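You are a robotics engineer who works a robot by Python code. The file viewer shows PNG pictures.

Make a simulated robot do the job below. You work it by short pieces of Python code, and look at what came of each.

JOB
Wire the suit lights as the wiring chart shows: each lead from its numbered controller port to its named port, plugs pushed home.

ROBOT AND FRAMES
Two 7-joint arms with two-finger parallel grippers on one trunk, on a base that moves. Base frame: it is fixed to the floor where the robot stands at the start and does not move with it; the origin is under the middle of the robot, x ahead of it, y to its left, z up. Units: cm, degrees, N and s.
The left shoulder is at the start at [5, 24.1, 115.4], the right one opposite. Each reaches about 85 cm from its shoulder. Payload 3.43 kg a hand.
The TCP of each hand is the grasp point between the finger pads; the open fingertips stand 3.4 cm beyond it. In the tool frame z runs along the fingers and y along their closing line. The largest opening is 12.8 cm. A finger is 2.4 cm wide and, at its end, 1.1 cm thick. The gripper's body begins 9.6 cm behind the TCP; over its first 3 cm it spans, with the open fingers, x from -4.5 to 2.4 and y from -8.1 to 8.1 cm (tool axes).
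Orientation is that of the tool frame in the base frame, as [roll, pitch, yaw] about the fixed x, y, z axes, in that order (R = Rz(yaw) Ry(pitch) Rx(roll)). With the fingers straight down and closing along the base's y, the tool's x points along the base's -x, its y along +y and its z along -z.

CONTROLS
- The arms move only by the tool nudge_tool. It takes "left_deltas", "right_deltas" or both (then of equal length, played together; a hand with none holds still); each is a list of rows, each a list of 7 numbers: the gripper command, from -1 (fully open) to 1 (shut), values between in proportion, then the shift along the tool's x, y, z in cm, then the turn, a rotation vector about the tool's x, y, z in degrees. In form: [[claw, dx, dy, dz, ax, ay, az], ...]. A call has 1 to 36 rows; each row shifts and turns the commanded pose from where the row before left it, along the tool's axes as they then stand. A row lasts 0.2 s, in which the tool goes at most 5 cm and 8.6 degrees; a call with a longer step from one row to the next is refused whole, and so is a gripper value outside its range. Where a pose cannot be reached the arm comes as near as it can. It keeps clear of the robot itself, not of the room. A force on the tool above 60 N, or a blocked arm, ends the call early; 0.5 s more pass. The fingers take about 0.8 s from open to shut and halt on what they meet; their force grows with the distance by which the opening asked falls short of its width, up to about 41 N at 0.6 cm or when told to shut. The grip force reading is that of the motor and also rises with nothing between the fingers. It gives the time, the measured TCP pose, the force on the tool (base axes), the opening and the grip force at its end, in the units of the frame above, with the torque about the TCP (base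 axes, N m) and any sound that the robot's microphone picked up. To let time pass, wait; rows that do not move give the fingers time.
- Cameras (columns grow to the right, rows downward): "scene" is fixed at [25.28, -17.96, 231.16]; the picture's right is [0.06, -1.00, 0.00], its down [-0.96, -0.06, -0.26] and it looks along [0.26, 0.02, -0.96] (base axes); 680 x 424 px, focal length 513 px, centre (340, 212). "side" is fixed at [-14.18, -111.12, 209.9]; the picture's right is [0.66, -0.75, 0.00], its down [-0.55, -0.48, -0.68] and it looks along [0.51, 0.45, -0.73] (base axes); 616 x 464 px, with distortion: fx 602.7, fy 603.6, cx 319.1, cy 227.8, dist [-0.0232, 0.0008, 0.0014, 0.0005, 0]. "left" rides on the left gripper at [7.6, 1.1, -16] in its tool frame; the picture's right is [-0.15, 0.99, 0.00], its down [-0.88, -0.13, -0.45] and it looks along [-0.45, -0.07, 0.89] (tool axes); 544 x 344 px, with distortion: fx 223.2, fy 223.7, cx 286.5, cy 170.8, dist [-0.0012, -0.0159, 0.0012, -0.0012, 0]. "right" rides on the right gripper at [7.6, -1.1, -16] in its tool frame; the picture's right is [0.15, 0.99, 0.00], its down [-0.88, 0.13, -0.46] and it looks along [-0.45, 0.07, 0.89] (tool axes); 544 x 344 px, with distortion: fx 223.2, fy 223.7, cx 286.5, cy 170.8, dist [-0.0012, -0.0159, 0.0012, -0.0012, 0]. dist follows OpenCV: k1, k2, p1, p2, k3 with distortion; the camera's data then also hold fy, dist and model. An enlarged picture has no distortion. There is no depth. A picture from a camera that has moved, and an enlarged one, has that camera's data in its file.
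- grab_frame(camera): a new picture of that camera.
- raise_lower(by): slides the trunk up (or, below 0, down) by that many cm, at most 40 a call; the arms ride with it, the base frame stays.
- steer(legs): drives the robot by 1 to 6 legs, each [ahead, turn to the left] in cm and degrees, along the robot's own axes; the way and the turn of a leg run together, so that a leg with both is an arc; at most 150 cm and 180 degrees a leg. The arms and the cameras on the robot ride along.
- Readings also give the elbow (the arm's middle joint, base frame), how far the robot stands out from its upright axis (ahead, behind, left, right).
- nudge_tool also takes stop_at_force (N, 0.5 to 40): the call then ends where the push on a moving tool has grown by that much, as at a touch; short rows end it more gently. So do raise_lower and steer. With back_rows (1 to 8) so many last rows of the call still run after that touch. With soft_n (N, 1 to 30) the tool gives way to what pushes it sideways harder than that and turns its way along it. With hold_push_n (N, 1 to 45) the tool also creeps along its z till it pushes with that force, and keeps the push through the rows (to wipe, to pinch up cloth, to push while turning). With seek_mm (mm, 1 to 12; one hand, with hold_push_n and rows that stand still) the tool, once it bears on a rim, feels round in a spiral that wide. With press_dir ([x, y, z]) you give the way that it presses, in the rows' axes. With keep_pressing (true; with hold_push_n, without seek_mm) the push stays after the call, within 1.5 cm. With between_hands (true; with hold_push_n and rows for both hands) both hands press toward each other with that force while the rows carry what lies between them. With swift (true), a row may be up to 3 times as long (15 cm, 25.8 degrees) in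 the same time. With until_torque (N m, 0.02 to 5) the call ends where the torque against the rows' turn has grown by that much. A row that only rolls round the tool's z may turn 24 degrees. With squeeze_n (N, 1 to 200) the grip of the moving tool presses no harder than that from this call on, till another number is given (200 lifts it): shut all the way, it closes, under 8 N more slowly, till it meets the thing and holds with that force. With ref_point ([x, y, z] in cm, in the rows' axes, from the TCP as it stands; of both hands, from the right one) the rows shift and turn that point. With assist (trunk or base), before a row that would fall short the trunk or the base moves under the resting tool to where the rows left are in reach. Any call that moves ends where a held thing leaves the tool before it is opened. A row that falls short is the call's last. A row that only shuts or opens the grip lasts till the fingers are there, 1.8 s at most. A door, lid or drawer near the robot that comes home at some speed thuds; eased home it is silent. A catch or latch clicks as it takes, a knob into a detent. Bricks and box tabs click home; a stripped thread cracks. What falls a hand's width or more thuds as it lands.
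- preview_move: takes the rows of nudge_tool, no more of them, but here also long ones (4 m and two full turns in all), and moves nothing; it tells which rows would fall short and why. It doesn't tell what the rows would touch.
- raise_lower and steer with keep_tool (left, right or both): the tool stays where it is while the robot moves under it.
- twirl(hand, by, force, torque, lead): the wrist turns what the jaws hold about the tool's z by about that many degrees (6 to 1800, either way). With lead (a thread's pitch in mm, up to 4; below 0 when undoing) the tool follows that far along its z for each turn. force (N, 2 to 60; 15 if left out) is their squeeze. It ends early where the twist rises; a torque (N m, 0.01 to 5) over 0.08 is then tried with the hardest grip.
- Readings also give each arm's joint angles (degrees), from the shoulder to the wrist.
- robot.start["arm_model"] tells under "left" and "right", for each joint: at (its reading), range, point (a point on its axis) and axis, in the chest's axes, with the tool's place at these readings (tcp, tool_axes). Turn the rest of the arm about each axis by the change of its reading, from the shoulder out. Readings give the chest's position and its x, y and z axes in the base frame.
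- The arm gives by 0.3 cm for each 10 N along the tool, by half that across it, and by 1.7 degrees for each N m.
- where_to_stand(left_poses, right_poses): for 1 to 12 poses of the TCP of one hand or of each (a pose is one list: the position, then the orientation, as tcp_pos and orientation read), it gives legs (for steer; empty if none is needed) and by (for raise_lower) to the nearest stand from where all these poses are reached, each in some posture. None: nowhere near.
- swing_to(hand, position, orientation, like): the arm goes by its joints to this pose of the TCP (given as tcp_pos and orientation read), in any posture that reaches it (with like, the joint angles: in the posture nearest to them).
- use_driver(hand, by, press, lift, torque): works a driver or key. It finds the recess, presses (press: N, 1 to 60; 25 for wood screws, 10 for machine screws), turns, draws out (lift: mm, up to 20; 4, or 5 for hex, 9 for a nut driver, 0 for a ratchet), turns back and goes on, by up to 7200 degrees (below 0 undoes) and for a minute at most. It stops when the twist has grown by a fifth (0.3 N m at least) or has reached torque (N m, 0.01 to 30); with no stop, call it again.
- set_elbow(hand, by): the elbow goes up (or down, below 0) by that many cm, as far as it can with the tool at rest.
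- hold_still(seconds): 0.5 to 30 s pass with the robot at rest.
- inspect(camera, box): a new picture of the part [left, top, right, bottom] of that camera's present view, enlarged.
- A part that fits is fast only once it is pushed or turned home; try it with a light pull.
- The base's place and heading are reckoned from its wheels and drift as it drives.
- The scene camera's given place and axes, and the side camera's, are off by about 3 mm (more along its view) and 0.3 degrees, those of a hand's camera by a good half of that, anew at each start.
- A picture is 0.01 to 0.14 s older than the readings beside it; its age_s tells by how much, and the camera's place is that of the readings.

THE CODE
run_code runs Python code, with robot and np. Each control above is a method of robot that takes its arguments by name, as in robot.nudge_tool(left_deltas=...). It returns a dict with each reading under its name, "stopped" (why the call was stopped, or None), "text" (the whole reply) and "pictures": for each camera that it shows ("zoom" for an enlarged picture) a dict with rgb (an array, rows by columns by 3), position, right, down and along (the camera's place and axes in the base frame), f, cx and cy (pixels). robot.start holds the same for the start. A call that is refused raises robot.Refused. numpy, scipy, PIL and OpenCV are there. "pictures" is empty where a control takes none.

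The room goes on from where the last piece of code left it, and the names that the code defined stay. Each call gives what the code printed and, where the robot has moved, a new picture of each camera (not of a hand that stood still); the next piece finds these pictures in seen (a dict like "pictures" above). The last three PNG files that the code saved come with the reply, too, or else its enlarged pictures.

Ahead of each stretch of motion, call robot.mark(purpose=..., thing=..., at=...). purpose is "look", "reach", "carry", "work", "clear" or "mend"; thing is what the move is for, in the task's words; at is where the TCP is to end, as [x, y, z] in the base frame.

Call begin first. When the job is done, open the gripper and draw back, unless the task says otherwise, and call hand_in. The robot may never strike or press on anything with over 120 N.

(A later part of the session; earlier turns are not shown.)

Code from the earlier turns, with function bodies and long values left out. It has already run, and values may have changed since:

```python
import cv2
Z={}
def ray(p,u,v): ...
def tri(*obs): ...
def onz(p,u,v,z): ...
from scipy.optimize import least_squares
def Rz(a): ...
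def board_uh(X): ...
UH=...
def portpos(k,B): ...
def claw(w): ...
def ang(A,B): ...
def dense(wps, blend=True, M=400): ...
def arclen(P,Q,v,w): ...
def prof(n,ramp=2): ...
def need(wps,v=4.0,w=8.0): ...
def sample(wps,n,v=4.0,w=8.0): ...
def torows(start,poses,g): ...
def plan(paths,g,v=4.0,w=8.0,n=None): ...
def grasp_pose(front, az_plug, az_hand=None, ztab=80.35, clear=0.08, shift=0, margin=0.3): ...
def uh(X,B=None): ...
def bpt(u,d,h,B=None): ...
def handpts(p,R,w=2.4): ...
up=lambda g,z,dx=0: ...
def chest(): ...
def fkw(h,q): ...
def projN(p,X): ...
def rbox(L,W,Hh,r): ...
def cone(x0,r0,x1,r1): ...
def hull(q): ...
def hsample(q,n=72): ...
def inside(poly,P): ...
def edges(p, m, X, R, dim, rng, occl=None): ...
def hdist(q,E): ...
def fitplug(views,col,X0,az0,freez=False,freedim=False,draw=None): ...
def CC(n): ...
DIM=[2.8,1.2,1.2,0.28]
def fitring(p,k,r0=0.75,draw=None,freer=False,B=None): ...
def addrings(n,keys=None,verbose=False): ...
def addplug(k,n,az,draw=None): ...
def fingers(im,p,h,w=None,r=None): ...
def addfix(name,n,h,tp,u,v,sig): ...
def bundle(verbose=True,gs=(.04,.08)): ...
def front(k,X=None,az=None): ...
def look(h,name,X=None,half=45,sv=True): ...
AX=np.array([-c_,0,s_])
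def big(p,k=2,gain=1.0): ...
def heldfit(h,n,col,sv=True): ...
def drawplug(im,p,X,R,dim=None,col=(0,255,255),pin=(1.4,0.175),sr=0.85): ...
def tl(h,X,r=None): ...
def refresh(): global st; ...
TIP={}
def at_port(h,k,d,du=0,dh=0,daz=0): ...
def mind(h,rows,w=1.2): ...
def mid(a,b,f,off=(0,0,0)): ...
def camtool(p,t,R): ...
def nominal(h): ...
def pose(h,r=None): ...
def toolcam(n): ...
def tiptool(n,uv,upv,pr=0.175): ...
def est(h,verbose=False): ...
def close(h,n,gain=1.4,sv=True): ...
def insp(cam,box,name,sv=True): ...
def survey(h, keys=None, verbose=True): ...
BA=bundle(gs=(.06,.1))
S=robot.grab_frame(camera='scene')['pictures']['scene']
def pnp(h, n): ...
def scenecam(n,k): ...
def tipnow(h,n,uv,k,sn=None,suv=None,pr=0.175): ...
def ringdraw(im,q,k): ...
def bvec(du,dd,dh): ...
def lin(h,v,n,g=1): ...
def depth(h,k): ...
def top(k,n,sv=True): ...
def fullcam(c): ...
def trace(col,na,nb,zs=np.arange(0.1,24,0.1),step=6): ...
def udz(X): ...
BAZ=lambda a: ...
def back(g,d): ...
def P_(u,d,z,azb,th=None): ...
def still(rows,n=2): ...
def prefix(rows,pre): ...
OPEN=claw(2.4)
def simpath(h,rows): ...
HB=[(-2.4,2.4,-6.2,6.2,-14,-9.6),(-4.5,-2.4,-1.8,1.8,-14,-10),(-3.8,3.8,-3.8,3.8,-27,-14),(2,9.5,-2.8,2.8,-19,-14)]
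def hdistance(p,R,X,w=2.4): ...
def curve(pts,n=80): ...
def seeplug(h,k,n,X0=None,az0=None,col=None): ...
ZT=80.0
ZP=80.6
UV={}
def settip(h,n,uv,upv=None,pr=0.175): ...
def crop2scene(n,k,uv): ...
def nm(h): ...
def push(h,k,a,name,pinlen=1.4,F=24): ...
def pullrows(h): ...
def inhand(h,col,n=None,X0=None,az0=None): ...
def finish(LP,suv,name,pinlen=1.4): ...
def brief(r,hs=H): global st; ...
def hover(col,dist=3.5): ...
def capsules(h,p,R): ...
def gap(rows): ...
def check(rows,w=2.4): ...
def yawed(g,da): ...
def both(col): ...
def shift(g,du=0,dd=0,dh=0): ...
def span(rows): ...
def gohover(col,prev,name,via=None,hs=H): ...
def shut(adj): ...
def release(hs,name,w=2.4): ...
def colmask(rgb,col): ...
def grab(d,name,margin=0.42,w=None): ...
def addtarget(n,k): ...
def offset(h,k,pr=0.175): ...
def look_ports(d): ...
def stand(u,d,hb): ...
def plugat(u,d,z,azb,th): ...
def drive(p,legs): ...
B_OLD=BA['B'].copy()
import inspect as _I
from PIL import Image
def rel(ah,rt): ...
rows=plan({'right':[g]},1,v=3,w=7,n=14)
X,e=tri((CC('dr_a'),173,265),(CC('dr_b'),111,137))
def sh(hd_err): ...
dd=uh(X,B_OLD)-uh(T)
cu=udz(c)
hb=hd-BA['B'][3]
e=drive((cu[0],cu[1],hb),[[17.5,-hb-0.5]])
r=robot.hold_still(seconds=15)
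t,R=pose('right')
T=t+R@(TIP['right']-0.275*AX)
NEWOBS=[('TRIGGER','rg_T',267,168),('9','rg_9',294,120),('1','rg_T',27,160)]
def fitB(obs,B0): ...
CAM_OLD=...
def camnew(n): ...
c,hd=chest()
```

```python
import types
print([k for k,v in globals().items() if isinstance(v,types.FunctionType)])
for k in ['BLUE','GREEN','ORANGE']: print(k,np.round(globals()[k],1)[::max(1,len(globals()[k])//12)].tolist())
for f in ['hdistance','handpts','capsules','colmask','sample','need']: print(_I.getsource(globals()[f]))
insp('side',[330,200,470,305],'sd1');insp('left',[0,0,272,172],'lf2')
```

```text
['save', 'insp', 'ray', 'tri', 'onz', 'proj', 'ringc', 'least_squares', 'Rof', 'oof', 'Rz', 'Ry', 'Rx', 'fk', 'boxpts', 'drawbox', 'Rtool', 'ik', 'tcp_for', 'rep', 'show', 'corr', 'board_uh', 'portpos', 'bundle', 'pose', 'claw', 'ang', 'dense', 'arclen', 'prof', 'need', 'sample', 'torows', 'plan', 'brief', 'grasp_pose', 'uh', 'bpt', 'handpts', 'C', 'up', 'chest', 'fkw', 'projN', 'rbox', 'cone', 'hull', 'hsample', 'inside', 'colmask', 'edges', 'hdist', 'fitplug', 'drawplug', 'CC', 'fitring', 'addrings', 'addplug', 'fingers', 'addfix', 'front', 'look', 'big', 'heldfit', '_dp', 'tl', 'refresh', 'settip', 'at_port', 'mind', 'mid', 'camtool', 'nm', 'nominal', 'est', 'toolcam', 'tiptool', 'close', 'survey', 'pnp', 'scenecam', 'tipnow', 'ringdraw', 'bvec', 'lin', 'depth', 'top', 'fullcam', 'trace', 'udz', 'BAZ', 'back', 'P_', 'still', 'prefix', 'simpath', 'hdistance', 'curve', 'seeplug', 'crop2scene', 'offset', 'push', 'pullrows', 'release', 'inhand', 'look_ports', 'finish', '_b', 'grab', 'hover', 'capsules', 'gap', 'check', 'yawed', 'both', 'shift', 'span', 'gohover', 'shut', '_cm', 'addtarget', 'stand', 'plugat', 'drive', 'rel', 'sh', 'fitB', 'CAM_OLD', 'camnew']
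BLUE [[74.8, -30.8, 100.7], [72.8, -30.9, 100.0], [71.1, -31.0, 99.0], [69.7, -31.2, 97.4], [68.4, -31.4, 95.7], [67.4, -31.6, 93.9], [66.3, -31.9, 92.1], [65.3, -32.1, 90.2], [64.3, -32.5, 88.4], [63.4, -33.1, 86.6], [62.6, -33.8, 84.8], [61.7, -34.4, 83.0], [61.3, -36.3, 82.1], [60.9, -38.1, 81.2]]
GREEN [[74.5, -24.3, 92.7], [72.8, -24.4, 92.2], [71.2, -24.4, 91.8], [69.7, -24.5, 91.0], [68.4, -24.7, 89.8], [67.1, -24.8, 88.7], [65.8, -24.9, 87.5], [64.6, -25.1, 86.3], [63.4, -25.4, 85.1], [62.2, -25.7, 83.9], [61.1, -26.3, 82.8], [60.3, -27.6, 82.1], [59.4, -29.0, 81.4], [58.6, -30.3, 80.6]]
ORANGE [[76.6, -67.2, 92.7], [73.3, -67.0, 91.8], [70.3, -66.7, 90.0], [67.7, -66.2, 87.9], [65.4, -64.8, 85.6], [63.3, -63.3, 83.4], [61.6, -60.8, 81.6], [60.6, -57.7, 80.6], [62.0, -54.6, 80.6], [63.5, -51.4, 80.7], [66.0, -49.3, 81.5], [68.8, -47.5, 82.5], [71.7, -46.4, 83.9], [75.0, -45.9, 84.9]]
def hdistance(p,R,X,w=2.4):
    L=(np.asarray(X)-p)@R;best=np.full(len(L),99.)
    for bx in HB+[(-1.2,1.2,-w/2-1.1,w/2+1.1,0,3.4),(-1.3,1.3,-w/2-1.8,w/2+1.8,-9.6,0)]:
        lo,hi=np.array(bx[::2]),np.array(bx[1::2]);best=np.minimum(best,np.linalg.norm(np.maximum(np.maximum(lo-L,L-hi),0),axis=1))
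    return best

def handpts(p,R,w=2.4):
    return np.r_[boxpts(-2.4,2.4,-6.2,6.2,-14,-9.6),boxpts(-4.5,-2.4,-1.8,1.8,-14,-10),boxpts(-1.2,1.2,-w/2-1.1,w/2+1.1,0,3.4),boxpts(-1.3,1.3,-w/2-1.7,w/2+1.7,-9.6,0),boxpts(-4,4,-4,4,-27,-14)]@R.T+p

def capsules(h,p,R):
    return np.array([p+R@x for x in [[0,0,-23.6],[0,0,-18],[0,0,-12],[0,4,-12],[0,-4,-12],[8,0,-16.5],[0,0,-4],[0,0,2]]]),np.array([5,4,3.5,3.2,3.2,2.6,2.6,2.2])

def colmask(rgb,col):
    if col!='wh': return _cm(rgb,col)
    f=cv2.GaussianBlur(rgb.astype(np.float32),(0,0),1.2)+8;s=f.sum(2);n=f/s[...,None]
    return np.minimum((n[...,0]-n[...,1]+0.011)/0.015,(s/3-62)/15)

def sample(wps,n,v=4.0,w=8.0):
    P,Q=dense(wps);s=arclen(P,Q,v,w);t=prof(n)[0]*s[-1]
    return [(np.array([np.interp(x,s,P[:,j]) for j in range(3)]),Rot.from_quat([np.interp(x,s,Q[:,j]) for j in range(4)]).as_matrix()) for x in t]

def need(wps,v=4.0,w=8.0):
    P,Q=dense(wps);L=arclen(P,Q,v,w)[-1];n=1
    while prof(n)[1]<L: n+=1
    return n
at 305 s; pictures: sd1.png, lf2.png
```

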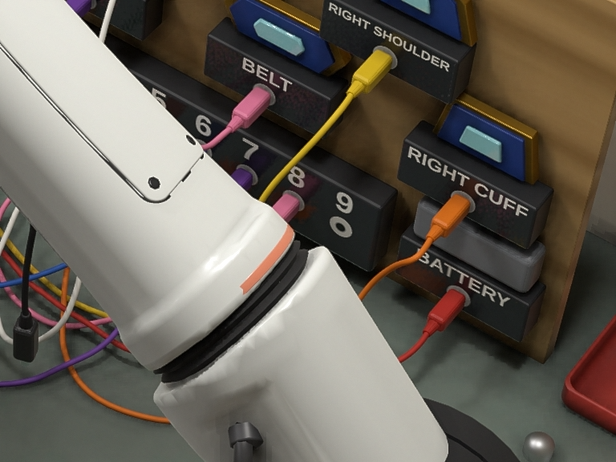

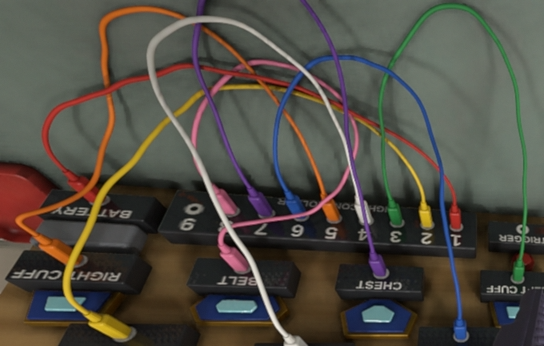

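```python
CB={}
for col in ['yel','or','gr','bl','pu','pink','red','wh']:
    try: CB[col]=udz(trace(col,'v3','lf2',step=5))
    except Exception as e: print(col,e)
im=np.full((900,1100,3),60,np.uint8);cols={'yel':(255,220,0),'or':(255,130,0),'gr':(0,200,60),'bl':(60,110,255),'pu':(170,80,255),'pink':(255,150,200),'red':(255,30,30),'wh':(255,255,255)}
for u in range(-25,26,5): cv2.line(im,(550+u*18,0),(550+u*18,900),(90,90,90));cv2.putText(im,str(u),(552+u*18,12),0,.4,(255,255,255))
for d in range(0,26,5): cv2.line(im,(0,20+d*18),(1100,20+d*18),(90,90,90));cv2.putText(im,'d%d'%d,(2,18+d*18),0,.4,(255,255,255))
for z in range(0,22,5): cv2.line(im,(0,890-z*17),(1100,890-z*17),(90,90,90));cv2.putText(im,'z%d'%z,(2,888-z*17),0,.4,(255,255,255))
for c_,P in CB.items():
    if c_=='wh': continue
    for u,d,z in P:
        if d>0: cv2.circle(im,(int(550+u*18),int(20+d*18)),2,cols[c_],-1);cv2.circle(im,(int(550+u*18),int(890-z*17)),2,cols[c_],-1)
Image.fromarray(im).save('o.png')
for c_,sel in [('yel',lambda P:P[:,0]>5),('or',lambda P:P[:,0]>9),('gr',lambda P:P[:,0]<-12),('bl',lambda P:P[:,0]<-8)]:
    P=CB[c_];P=P[sel(P)&(P[:,1]>3)];P=P[np.argsort(-P[:,2])];print(c_,P[::max(1,len(P)//14)].round(1).tolist())
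```

```text
yel [[13.4, 7.7, 23.8], [6.7, 14.7, 21.6], [8.5, 16.7, 20.4], [9.4, 17.4, 18.8], [5.4, 17.4, 17.5], [13.5, 10.9, 16.0], [18.9, 5.6, 14.5], [21.3, 3.3, 13.1], [14.8, 9.5, 11.8], [15.6, 11.9, 9.4], [12.5, 8.9, 7.2], [17.5, 6.7, 4.5], [9.0, 11.0, 3.0], [5.3, 13.7, 1.7], [12.9, 15.1, 0.8]]
or [[13.4, 7.7, 23.8], [9.0, 13.0, 21.7], [11.9, 12.5, 19.3], [14.4, 7.0, 18.1], [15.6, 5.5, 16.7], [20.8, 3.9, 14.4], [16.6, 11.8, 13.1], [12.7, 9.2, 11.9], [15.7, 8.5, 10.9], [18.4, 5.0, 7.7], [18.8, 4.6, 5.5], [21.7, 6.9, 4.2], [14.0, 11.4, 2.5], [13.2, 11.7, 1.5]]
gr [[-21.8, 4.8, 14.7], [-21.6, 3.5, 13.5], [-21.7, 7.5, 12.5], [-21.6, 5.4, 12.4], [-21.6, 6.1, 12.4], [-21.6, 4.5, 12.0], [-21.6, 3.7, 11.6], [-21.7, 6.3, 11.2], [-21.5, 11.4, 11.0], [-21.6, 8.4, 10.8], [-21.6, 9.1, 10.8], [-21.6, 6.9, 10.7], [-21.6, 7.5, 10.3], [-21.6, 9.6, 10.2], [-21.5, 10.1, 9.4], [-21.4, 10.9, 9.3], [-21.4, 11.5, 8.8], [-21.0, 15.4, 8.8], [-21.4, 12.0, 7.5], [-21.3, 13.2, 7.2], [-21.4, 12.6, 7.2], [-20.8, 14.5, 5.5], [-21.1, 13.5, 5.5], [-21.3, 11.9, 5.0], [-21.2, 12.5, 4.8], [-20.9, 12.5, 1.7]]
bl [[-15.3, 10.9, 23.8], [-15.0, 9.5, 21.8], [-15.0, 8.5, 20.3], [-15.0, 5.4, 19.6], [-14.9, 4.3, 19.1], [-14.6, 8.7, 17.4], [-14.3, 9.4, 15.8], [-14.3, 6.4, 14.6], [-13.9, 9.3, 13.4], [-13.7, 11.7, 12.2], [-14.0, 3.2, 11.9], [-13.5, 14.3, 10.6], [-13.6, 12.6, 8.9], [-12.6, 15.7, 7.9], [-12.8, 6.1, 3.7]]
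at 305 s; pictures: o.png
```

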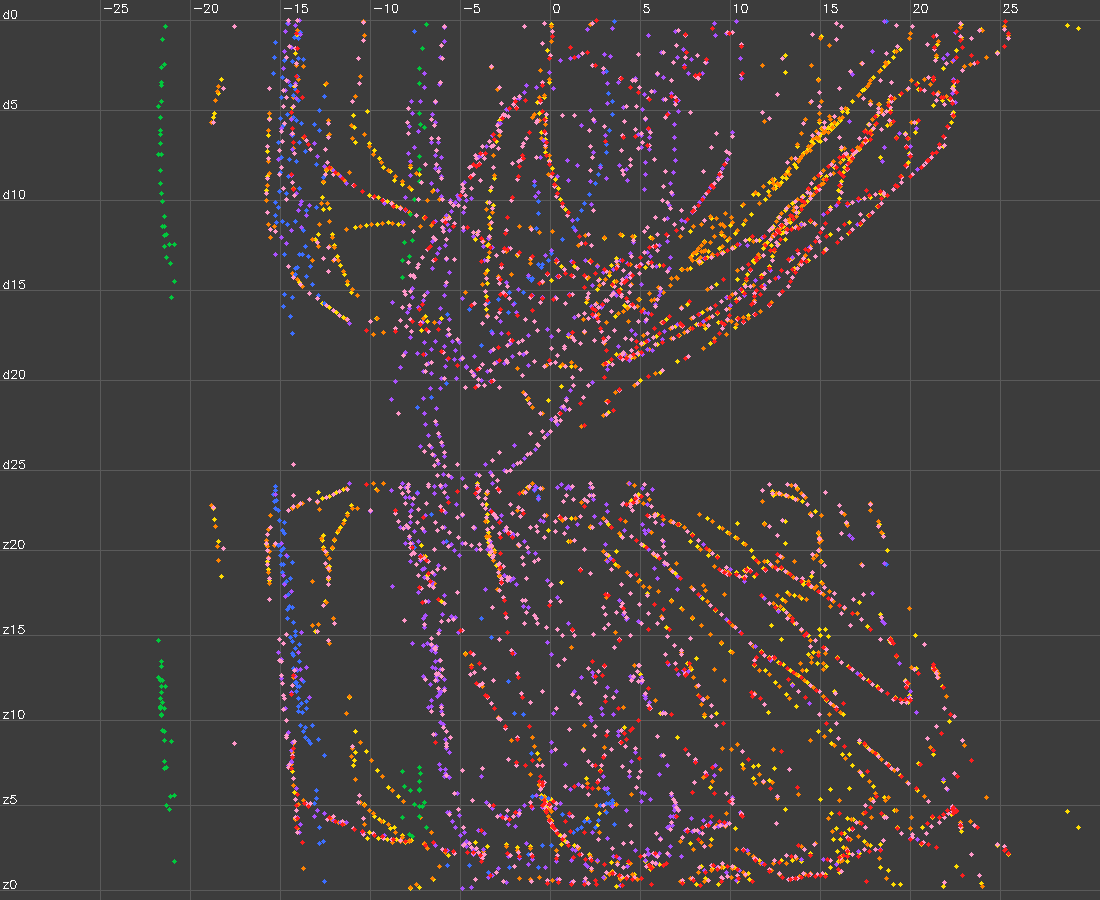

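```python
def match(na,A,nb,Bp):
    pa,pb=CC(na),CC(nb);Bp=np.array(Bp,float);s=np.r_[0,np.cumsum(np.linalg.norm(np.diff(Bp,axis=0),axis=1))];t=np.arange(0,s[-1],.5);Q=np.c_[np.interp(t,s,Bp[:,0]),np.interp(t,s,Bp[:,1])]
    zs=np.arange(0,23,.1)
    for u,v in A:
        o,d=ray(pa,u,v);X=o+np.outer((ZT+zs-o[2])/d[2],d);q=projN(pb,X);D_=np.linalg.norm(q[:,None]-Q[None],axis=2).min(1)
        idx=[i for i in range(len(zs)) if D_[i]<4 and D_[i]==D_[max(0,i-8):i+9].min()];print((u,v),[udz(X[i]).round(1).tolist() for i in idx])
print('yellow');match('v3',[(473,70),(473,85),(470,100),(458,118),(447,133),(441,148),(425,157),(400,172),(380,184),(350,194)],'lf2',[(88,320),(72,303),(67,280),(78,245),(95,215),(110,188),(130,165),(150,137),(175,115),(205,92),(240,86),(300,92)])
print('orange');match('v3',[(510,97),(510,110),(500,115),(475,117),(455,130),(440,155),(425,185),(418,210),(400,230),(375,237)],'lf2',[(40,238),(20,222),(30,212),(60,202),(90,188),(103,160),(112,120),(108,80),(104,35),(115,15),(145,9),(180,15)])
print('red');match('v3',[(492,122),(492,140),(480,158),(450,175),(420,190),(380,203)],'lf2',[(65,170),(48,145),(46,122),(65,102),(110,88),(150,75),(200,66),(250,70)])
print(HB)
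```

```text
yellow
(473, 70) [[14.7, 3.7, 21.4]]
(473, 85) [[14.7, 5.2, 20.8]]
(470, 100) [[14.9, 6.3, 19.2]]
(458, 118) [[19.7, 1.7, 0.0], [14.5, 7.3, 16.0]]
(447, 133) [[15.2, 6.9, 9.6]]
(441, 148) []
(425, 157) []
(400, 172) [[8.7, 12.6, 12.3], [6.5, 15.0, 20.3]]
(380, 184) [[8.2, 12.0, 5.5]]
(350, 194) [[5.5, 12.3, 1.8]]
orange
(510, 97) [[24.2, 1.0, 5.9], [21.6, 3.5, 12.7]]
(510, 110) [[21.7, 4.9, 12.3]]
(500, 115) [[20.9, 5.2, 11.2], [20.0, 6.0, 13.7]]
(475, 117) [[19.4, 4.0, 7.2]]
(455, 130) []
(440, 155) [[15.1, 8.7, 6.8], [12.3, 11.6, 15.8], [10.9, 13.0, 20.3]]
(425, 185) [[14.1, 11.4, 3.3]]
(418, 210) [[14.1, 13.6, 0.0]]
(400, 230) []
(375, 237) [[8.4, 17.4, 1.1], [6.0, 19.7, 10.4]]
red
(492, 122) [[22.1, 3.9, 5.1]]
(492, 140) [[22.3, 5.8, 4.1]]
(480, 158) [[20.7, 8.1, 4.1]]
(450, 175) [[17.9, 9.4, 1.1], [15.0, 12.1, 10.1]]
(420, 190) [[13.5, 12.0, 3.3], [9.9, 15.6, 15.5]]
(380, 203) [[8.9, 13.5, 2.4]]
[(-2.4, 2.4, -6.2, 6.2, -14, -9.6), (-4.5, -2.4, -1.8, 1.8, -14, -10), (-3.8, 3.8, -3.8, 3.8, -27, -14), (2, 9.5, -2.8, 2.8, -19, -14)]
at 305 s; pictures: none, as the robot has not moved
```

```python
YEL=curve([(14.7,3.7,20.8),(14.7,5.2,20.4),(14.9,6.3,19),(14.7,7,16),(15,7,10),(14.5,8,7),(12.5,9.5,5),(9,11,3),(5.5,12.3,1.8)])
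ORA=curve([(21.6,3.5,12.7),(21.7,4.9,12.3),(20.9,5.2,11.2),(19.4,4.3,7.2),(17,6.8,5),(14.1,11.4,3.3),(14,14,1),(8.4,17.4,1)])
GRE=curve([(-21.6,3.7,12.6),(-21.6,6.1,12.2),(-21.6,9.1,10.6),(-21.4,12,7.5),(-21,14.5,5.2),(-20.3,18,2.3),(-17,21,0.6)])
BLU=curve([(-15,4,20.5),(-14.8,7,19),(-14.3,9.4,15.8),(-13.7,11.7,12.2),(-13.5,14,8),(-12.6,16,3.5),(-8,17,1)])
insp('scene',[470,225,530,275],'fa');insp('side',[310,250,360,300],'fb')
t,R=pose('right');print('held centre',udz(t+R@(TIP['right']-2.4*AX)))
```

```text
held centre [10.40882057 25.98003932 69.34860586]
at 305 s; pictures: fa.png, fb.png
```

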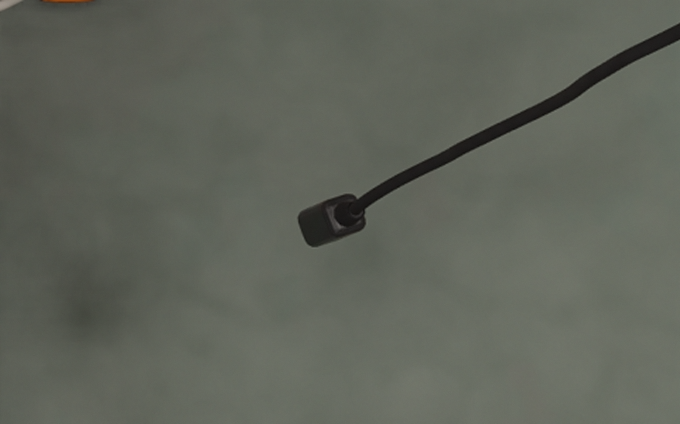

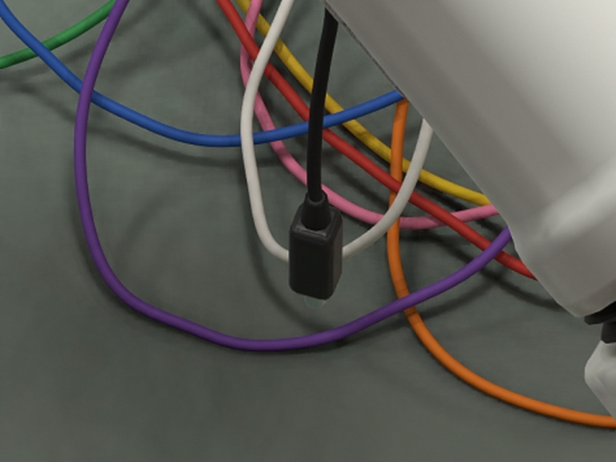

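```python
Xf,e=tri((CC('fa'),331,220),(CC('fb'),315,255));print(udz(Xf).round(1),e,DIM)
hc=udz(t+R@(TIP['right']-2.4*AX));HANG=hc[2]-udz(Xf)[2]+2.4;print('held centre to free tip',HANG,'offset',udz(Xf)[:2]-hc[:2])
WR=[plugat(-3,27,HANG+1,12,68),plugat(6,28,HANG-11,8,60),plugat(15,27,30,4,50),plugat(15,21,17,0,42),at_port('right','9',12,du=-1.8,dh=4.5)]
rows=still(plan({'right':WR},1,v=2.8,w=7),1);check(rows,1.1)
P=simpath('right',rows['right_deltas']);print([udz(p+R_@(TIP['right']-2.4*AX)).round(0).tolist() for p,R_ in P[::3]])
for az in (60,90,110,130):
    G=grasp_pose(*front('',P_(-3,30,0.6,0)[0],BAZ(az)),ztab=ZT,clear=0.04,margin=0.42)
    rl=plan({'left':[up(G,3),G]},OPEN);print(az,len(rl['left_deltas']),robot.preview_move(**rl)['text'][:200])
```

```text
[11.  28.9 20. ] [0.029, 0.029] [2.8, 1.2, 1.2, 0.28]
held centre to free tip 51.72781405327462 offset [0.56916993 2.88274689]
29 rows; board,table [(13.7, 9.07)] hands gap 8.1 right hand would fall short: row 5, 6, 7, 8, 9 (row 5: the arm would meet the robot's body; short by 2.5 cm and 2.0 degrees; another posture of the arm reaches the last pose; with assist the robot looks for a place from which the rows are in reach)
Traceback (most recent call last):
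  File "code118", line 4, in <module>
    rows=still(plan({'right':WR},1,v=2.8,w=7),1);check(rows,1.1)
                                                 ~~~~~^^^^^^^^^^
  File "code63", line 15, in check
    assert 'every row' in t and gap(rows)>2
           ^^^^^^^^^^^^^^^^^^^^^^^^^^^^^^^^
AssertionError
at 305 s; pictures: scene, side
```

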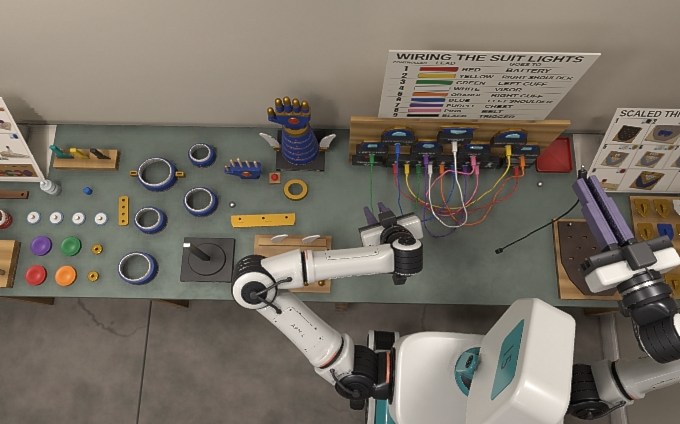

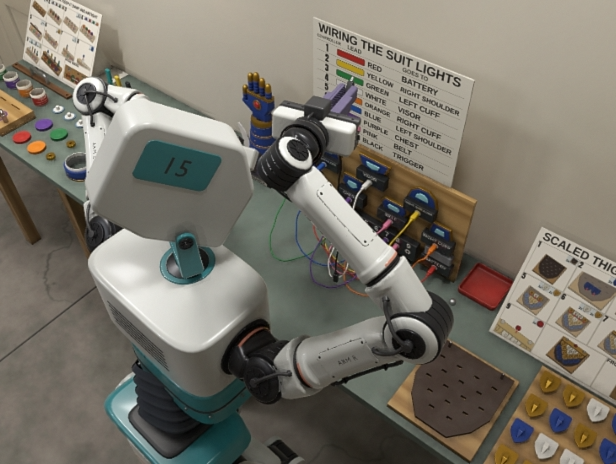

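```python
for a0,d0 in [(30,26),(40,26),(50,26)]:
    WR=[plugat(-4,d0,HANG+1,a0,68),plugat(5,d0+1,HANG-11,a0-8,58),plugat(14,27,30,a0/2.5,48),plugat(15,21,17,4,41),at_port('right','9',12,du=-1.8,dh=4.5)]
    rows=still(plan({'right':WR},1,v=2.8,w=7),1);print(a0,len(rows['right_deltas']),gap(rows),robot.preview_move(**rows)['text'][:250])
for az in (60,90,110,130):
    G=grasp_pose(*front('',P_(-3,30,0.6,0)[0],BAZ(az)),ztab=ZT,clear=0.04,margin=0.42)
    rl=plan({'left':[up(G,3),G]},OPEN);print(az,len(rl['left_deltas']),robot.preview_move(**rl)['text'][:200])
```

```text
30 29 9.9 right hand would fall short: row 7, 8, 9, 19 (row 7: the arm would meet the robot's body; short by 1.5 cm and 1.0 degrees; another posture of the arm reaches the last pose; with assist the robot looks for a place from which the rows are in reach)
40 29 10.2 right hand would fall short: row 17, 18, 19 (row 17: joint 4 at its end (1 is at the shoulder); short by 2.0 cm and 3.0 degrees; another posture of the arm reaches the last pose; with assist the robot looks for a place from which the rows are in reac
50 29 10.5 right hand would fall short: row 17, 18, 19 (row 17: joint 4 at its end (1 is at the shoulder); short by 1.1 cm and 2.0 degrees; another posture of the arm reaches the last pose; with assist the robot looks for a place from which the rows are in reac
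60 12 every row is in reach
90 12 every row is in reach
110 15 every row is in reach
130 17 every row is in reach
at 305 s; pictures: scene, side
```

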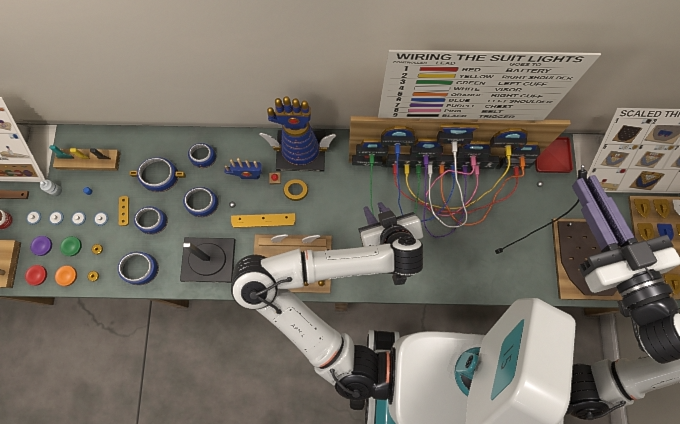

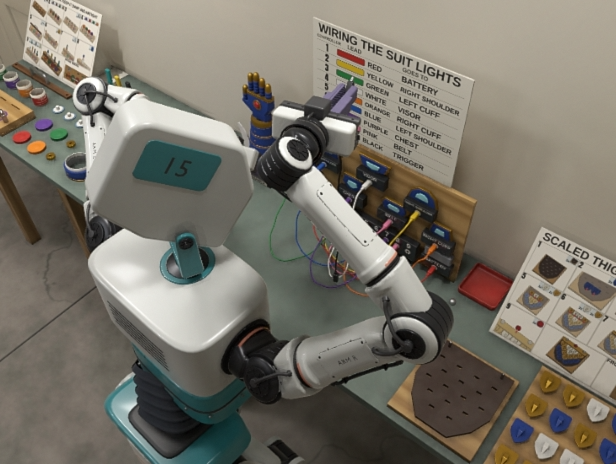

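```python
good=None
for a0,d2,th2 in [(42,24,42),(42,23,40),(45,22,38)]:
    WR=[plugat(-4,26,HANG+1,a0,66),plugat(5,26,HANG-11,a0-8,53),plugat(13,d2,30,a0/2.2,th2),plugat(14.5,19.5,17,6,38),at_port('right','9',12,du=-1.8,dh=4.5)]
    rows=still(plan({'right':WR},1,v=2.8,w=7),1);tx=robot.preview_move(**rows)['text'];print(a0,d2,len(rows['right_deltas']),gap(rows),tx[:150])
    if 'every row' in tx: good=rows;break
if good:
    check(good,1.1)
    robot.mark(purpose='carry',thing='black lead: free plug onto the table, held plug to port 9',at=WR[-1][0].tolist())
    brief(robot.nudge_tool(**good),['right'])
    insp('scene',[350,130,560,300],'v3')
```

```text
42 24 28 10.3 every row is in reach
28 rows; board,table [(13.7, 9.07)] hands gap 10.3 every row is in reach
t 310.6 stopped: 
  right [62.25, -58.13, 92.3] [180.0, 38.0, -177.3] F [0.8, 0.4, -0.7] w 1.08 q [98, 36, -108, 124, -130, 74, -87]
at 311 s; pictures: scene, right, side, v3.png
```

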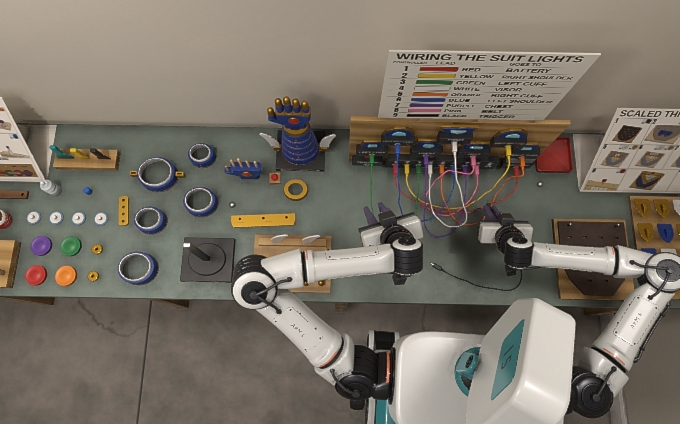

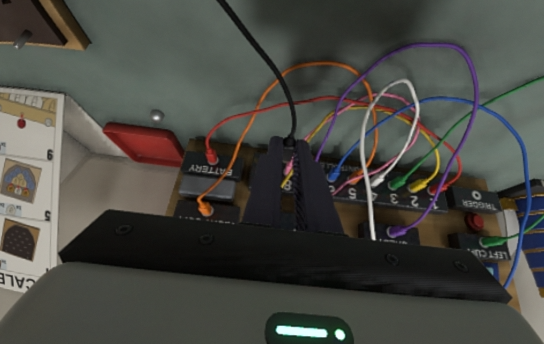

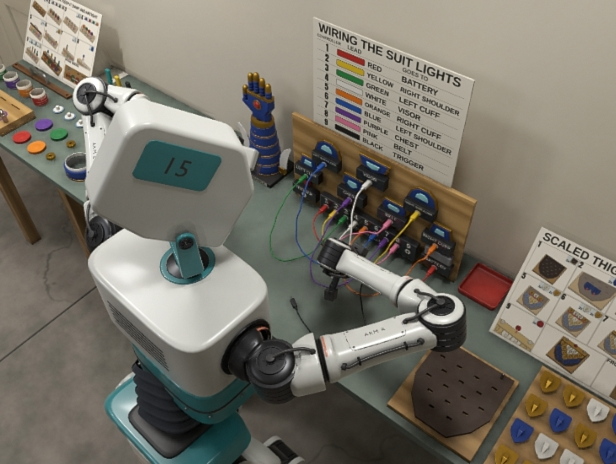

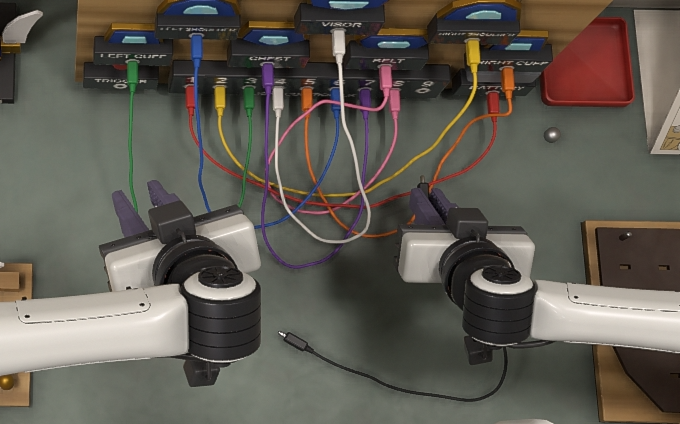

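```python
WR=[at_port('right','9',6.5,du=-1.8,dh=3.3),at_port('right','9',3.4,du=-0.6,dh=1.3),at_port('right','9',1.3)]
rows=still(plan({'right':WR},1,v=1.8,w=7),1);check(rows,1.1)
def plugpts(k): 
    u,h=UH[k];return np.array([bpt(u+a,d,h+b) for d in (0,1.4,2.8) for a in(-.6,.6) for b in(-.6,.6)]+[bpt(u,4,h)])
P=simpath('right',rows['right_deltas'])+[at_port('right','9',-1.05)]
for k in ['8','BELT','RSH','RCUFF']: print(k,[round(float(hdistance(p,R_,plugpts(k),1.1).min()),1) for p,R_ in P])
print('yel',[round(float(hdistance(p,R_,YEL,1.1).min()),1) for p,R_ in P])
robot.mark(purpose='carry',thing='black plug to port 9',at=WR[-1][0].tolist())
brief(robot.nudge_tool(**rows,stop_at_force=12),['right'])
LP=look_ports({'right':('9',0.275)})
```

```text
10 rows; board,table [(3.0, 4.57)] hands gap 21.3 every row is in reach
8 [10.6, 9.6, 8.0, 6.4, 4.9, 3.4, 2.2, 1.4, 1.3, 1.3, 1.2]
BELT [10.0, 9.0, 7.7, 6.6, 6.0, 5.5, 5.3, 5.3, 5.2, 5.2, 4.0]
RSH [13.7, 12.9, 11.7, 10.5, 8.9, 7.5, 6.2, 5.4, 5.1, 5.1, 3.1]
RCUFF [12.3, 11.5, 10.5, 9.6, 8.5, 7.5, 6.7, 6.2, 6.0, 6.0, 5.0]
yel [6.1, 5.0, 3.3, 1.7, 0.5, 0.0, 0.0, 0.0, 0.0, 0.0, 0.0]
t 315.8 stopped: 
  right [73.13, -59.59, 88.06] [-179.9, 38.0, -177.2] F [-0.7, 0.4, -0.6] w 1.08 q [93, 32, -109, 98, -130, 59, -101]
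  own ring [ 0.05 -0.02] 21 0.003
right 1 rings; by hand camera and table height: du,d,dh [0.03 1.28 0.15]
right 9 tip du,d,dh [0.07 1.29 0.13]
at 316 s; pictures: scene, right, side, o.png
```

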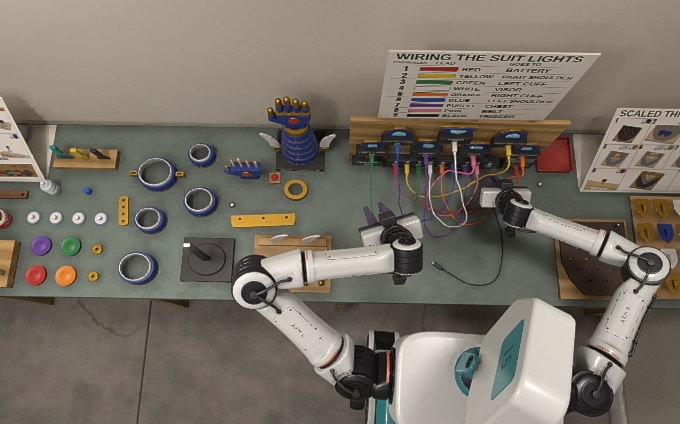

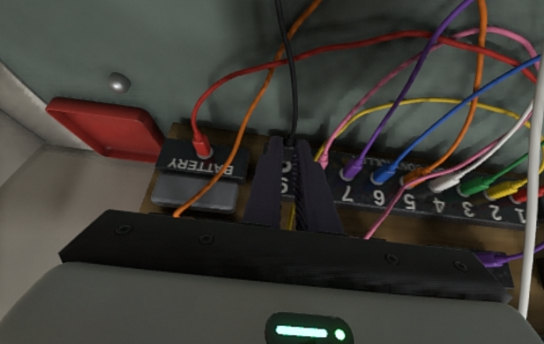

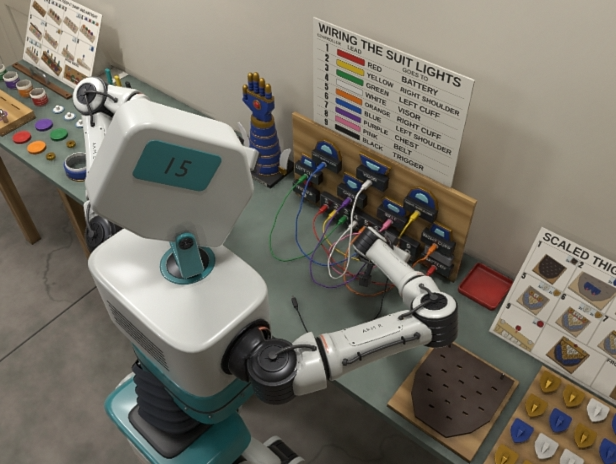

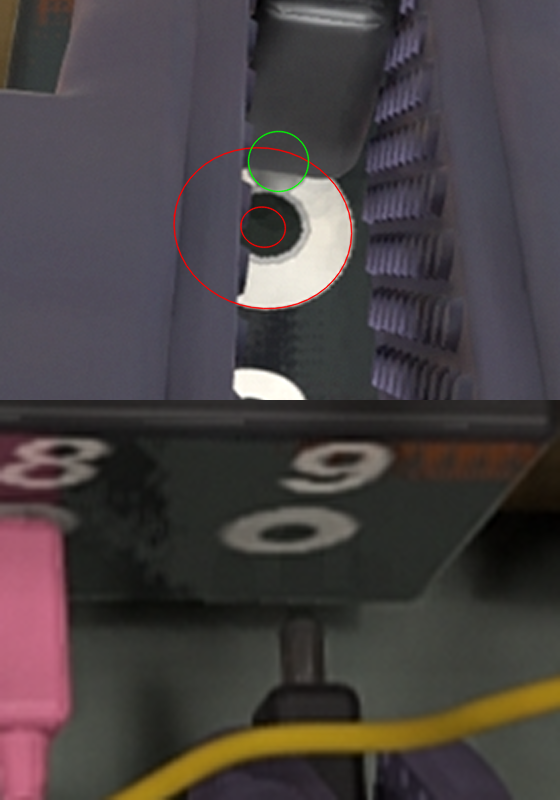

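```python
n=LP['right'][0];im,q=big(Z[n],2,1.0);Image.fromarray(cv2.resize(np.clip((im[250:500,420:720]/255.)**0.6*300,0,255).astype(np.uint8),None,fx=3,fy=3,interpolation=cv2.INTER_CUBIC)).save('o.png')
insp('scene',[455,140,535,190],'v2');insp('right',[200,90,380,240],'v4')
print(tipnow('right',n,UV['right'],'9',LP['right'][1],crop2scene(LP['right'][1],'9',(302,236)),pr=0.275))
```

```text
right 1 rings; by hand camera and table height: du,d,dh [0.03 1.28 0.15]
   with the scene camera [0.03 1.17 0.09] [0.012, 0.012] tip along,y,up [ 4.85 -0.02 -2.98] before [ 4.74 -0.03 -2.92]
[0.03314706 1.1666172  0.09094197]
at 316 s; pictures: o.png, v2.png, v4.png
```

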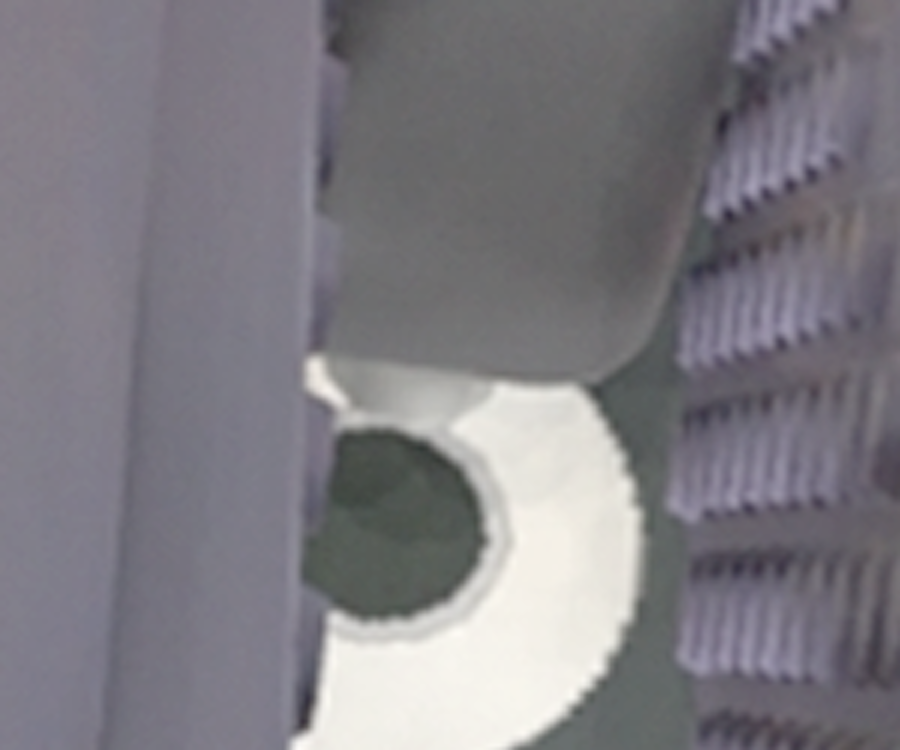

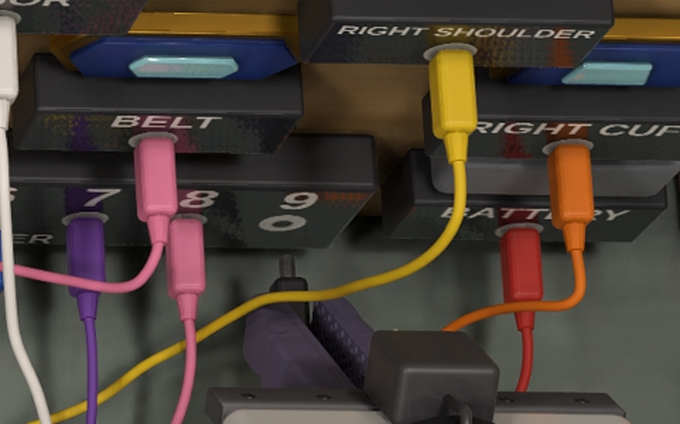

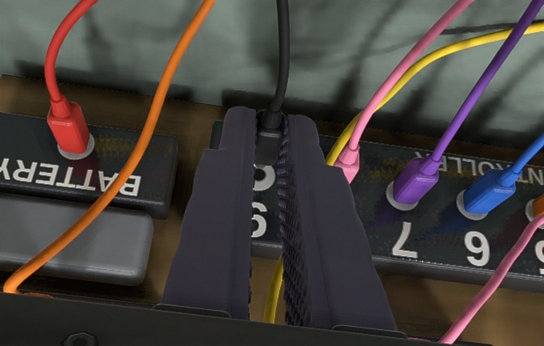

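```python
ok=finish(LP,{'right':(302,236)},'black plug',1.05);print(ok)
insp('scene',[455,140,535,190],'v2')
```

```text
right 1 rings; by hand camera and table height: du,d,dh [0.02 1.17 0.09]
   with the scene camera [0.03 1.17 0.09] [0.012, 0.012] tip along,y,up [ 4.85 -0.02 -2.98] before [ 4.85 -0.02 -2.98]
t 316.7 stopped: 
  own ring [ 0.11 -0.  ] 17 0.004
right 1 rings; by hand camera and table height: du,d,dh [-0.08  0.5  -0.05]
t 319.4 stopped: stopped in row 11 (right hand): the force on the tool changed by as much as
  right [75.32, -59.37, 88.02] [-179.7, 36.9, -177.5] F [-6.4, -2.4, 2.7] w 1.08 q [92, 29, -108, 92, -126, 58, -105]
  > heard: snap
right 9 tip du,d,dh [ 0.04 -0.99 -0.05]
t 320.2 stopped: 
  right [75.32, -59.49, 87.91] [-179.9, 37.9, -177.5] F [2.8, 0.1, -1.4] w 1.08 q [92, 29, -108, 93, -128, 58, -103]
right 9 tip du,d,dh [ 0.09 -1.05 -0.07]
True
at 320 s; pictures: scene, right, side, o.png, v2.png
```

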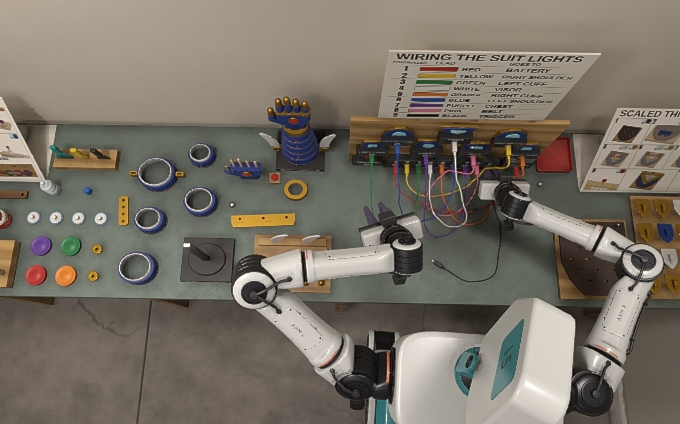

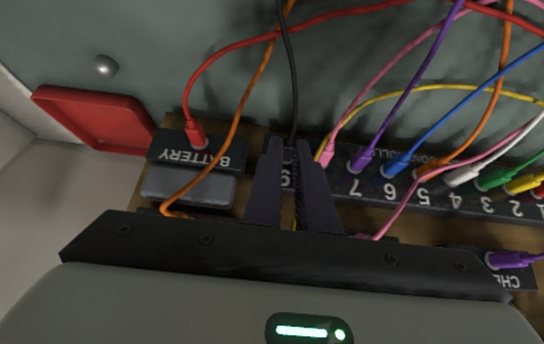

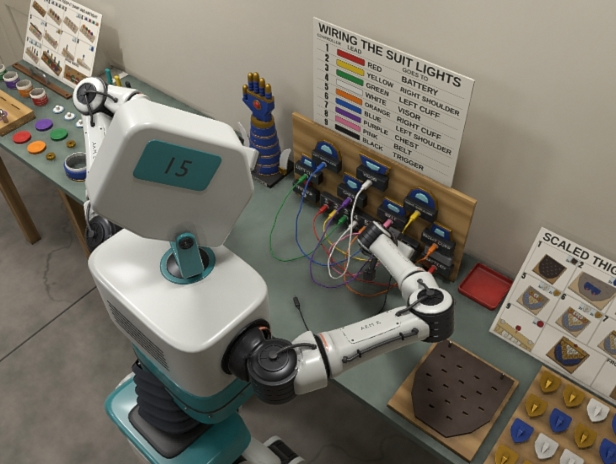

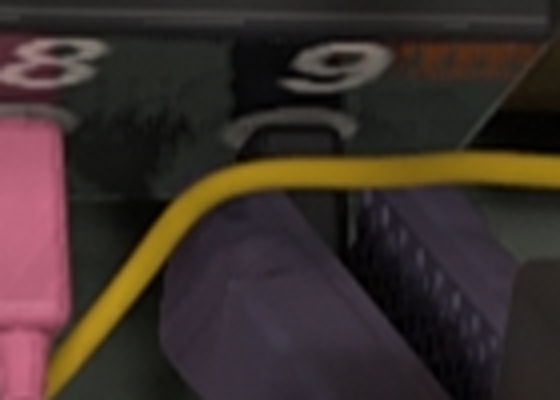

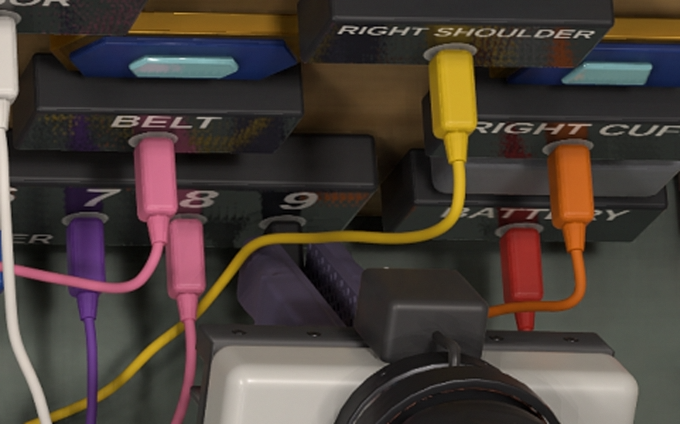

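```python
insp('scene',[415,245,475,285],'fa');insp('side',[275,283,325,321],'fb')
Xp=onz(CC('fa'),*projN(Z['fa'],onz(S,438,267,ZP)),ZP);print(udz(Xp))
Xp,azp=seeplug('left','bkL','fa',Xp,BAZ(55),'bk')
x,e,m=fitplug([CC('fa'),CC('fb')],'bk',Xp,azp,freez=True);print(udz(x[:3]).round(2),x[3]-BA['B'][3],e,m)
ims=[Z['fa']['rgb'].copy(),Z['fb']['rgb'].copy()]
for im,n in zip(ims,['fa','fb']): drawplug(im,CC(n),Xp,Rz(azp),DIM)
Image.fromarray(np.hstack([ims[0],ims[1][:424]])).save('o.png')
```

```text
[-1.19575924 30.13369302  0.6       ]
bkL u,d [-1.78 30.22] az_b 55.7 moved [-0.11  0.58] err 0.07 23
[-1.73 30.29  0.73] 55.706814785763406 0.07337857926217595 42
at 320 s; pictures: fa.png, fb.png, o.png
```

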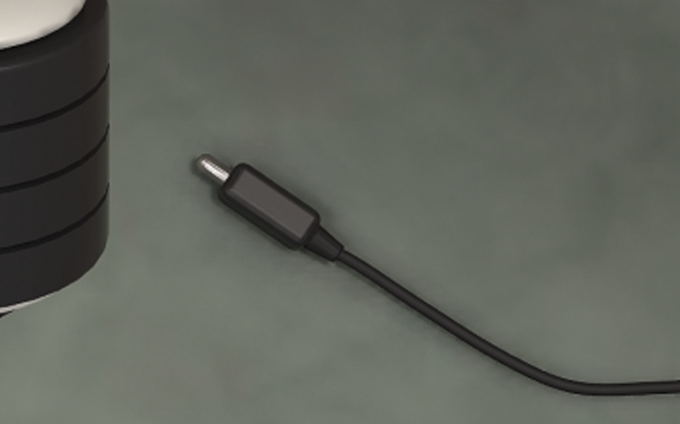

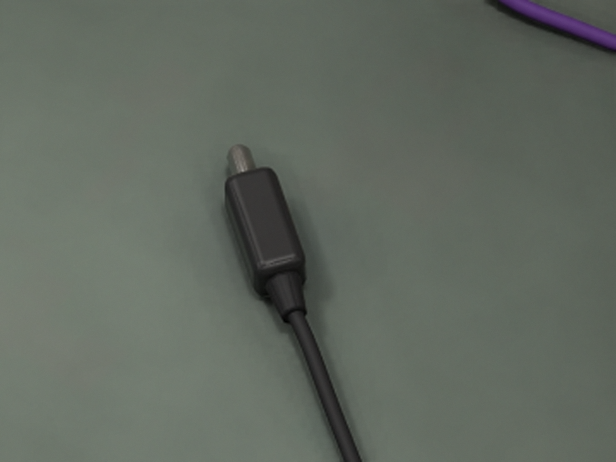

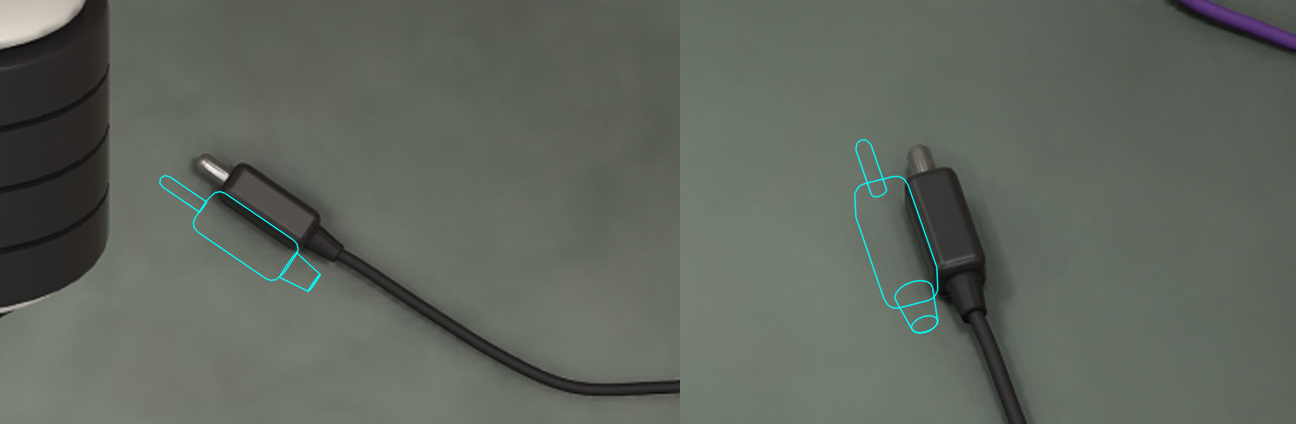

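```python
Xp,e=tri((CC('fa'),270,207),(CC('fb'),265,233));print(udz(Xp).round(2),e);Xp[2]=ZP
ims=[Z['fa']['rgb'].copy(),Z['fb']['rgb'].copy()]
for im,n in zip(ims,['fa','fb']): drawplug(im,CC(n),Xp,Rz(azp),DIM)
Image.fromarray(np.hstack([ims[0],ims[1][:424]])).save('o.png')
G=grasp_pose(*front('',Xp,azp),ztab=ZT,clear=0.1,margin=0.42)
a=pose('right');RREST=P_(25,21,24,-5)
pl=pose('left')
rows=still(plan({'right':[back(a,6.5),P_(18,14,19,0),RREST],'left':[yawed(up(G,12),-10),up(G,3)]},{'right':claw(2.0),'left':OPEN},v=3.5,w=7.5),1);check(rows)
release(['right'],'black plug in port 9',2.0)
robot.mark(purpose='reach',thing='free black plug',at=G[0].tolist())
brief(robot.nudge_tool(**rows))
look('left','hv',X=Xp);insp('scene',[440,125,553,196],'v2')
```

```text
[-1.07 29.41  0.64] [0.001, 0.001]
14 rows; board,table [(1.25, 5.19), (19.35, 3.1)] hands gap 3.6 every row is in reach
t 321.2 stopped: 
t 324.3 stopped: 
  left [47.87, -47.23, 86.65] [179.7, 38.1, -122.1] F [0.2, 0.3, 0.0] w 2.45 q [99, -18, -115, 94, -91, 100, -12]
  right [58.35, -71.43, 103.94] [180.0, 37.9, 178.0] F [0.3, 0.7, 0.5] w 1.97 q [116, 65, -101, 135, -110, 79, -107]
at 324 s; pictures: scene, right, left, side, o.png, hv.png, v2.png
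```

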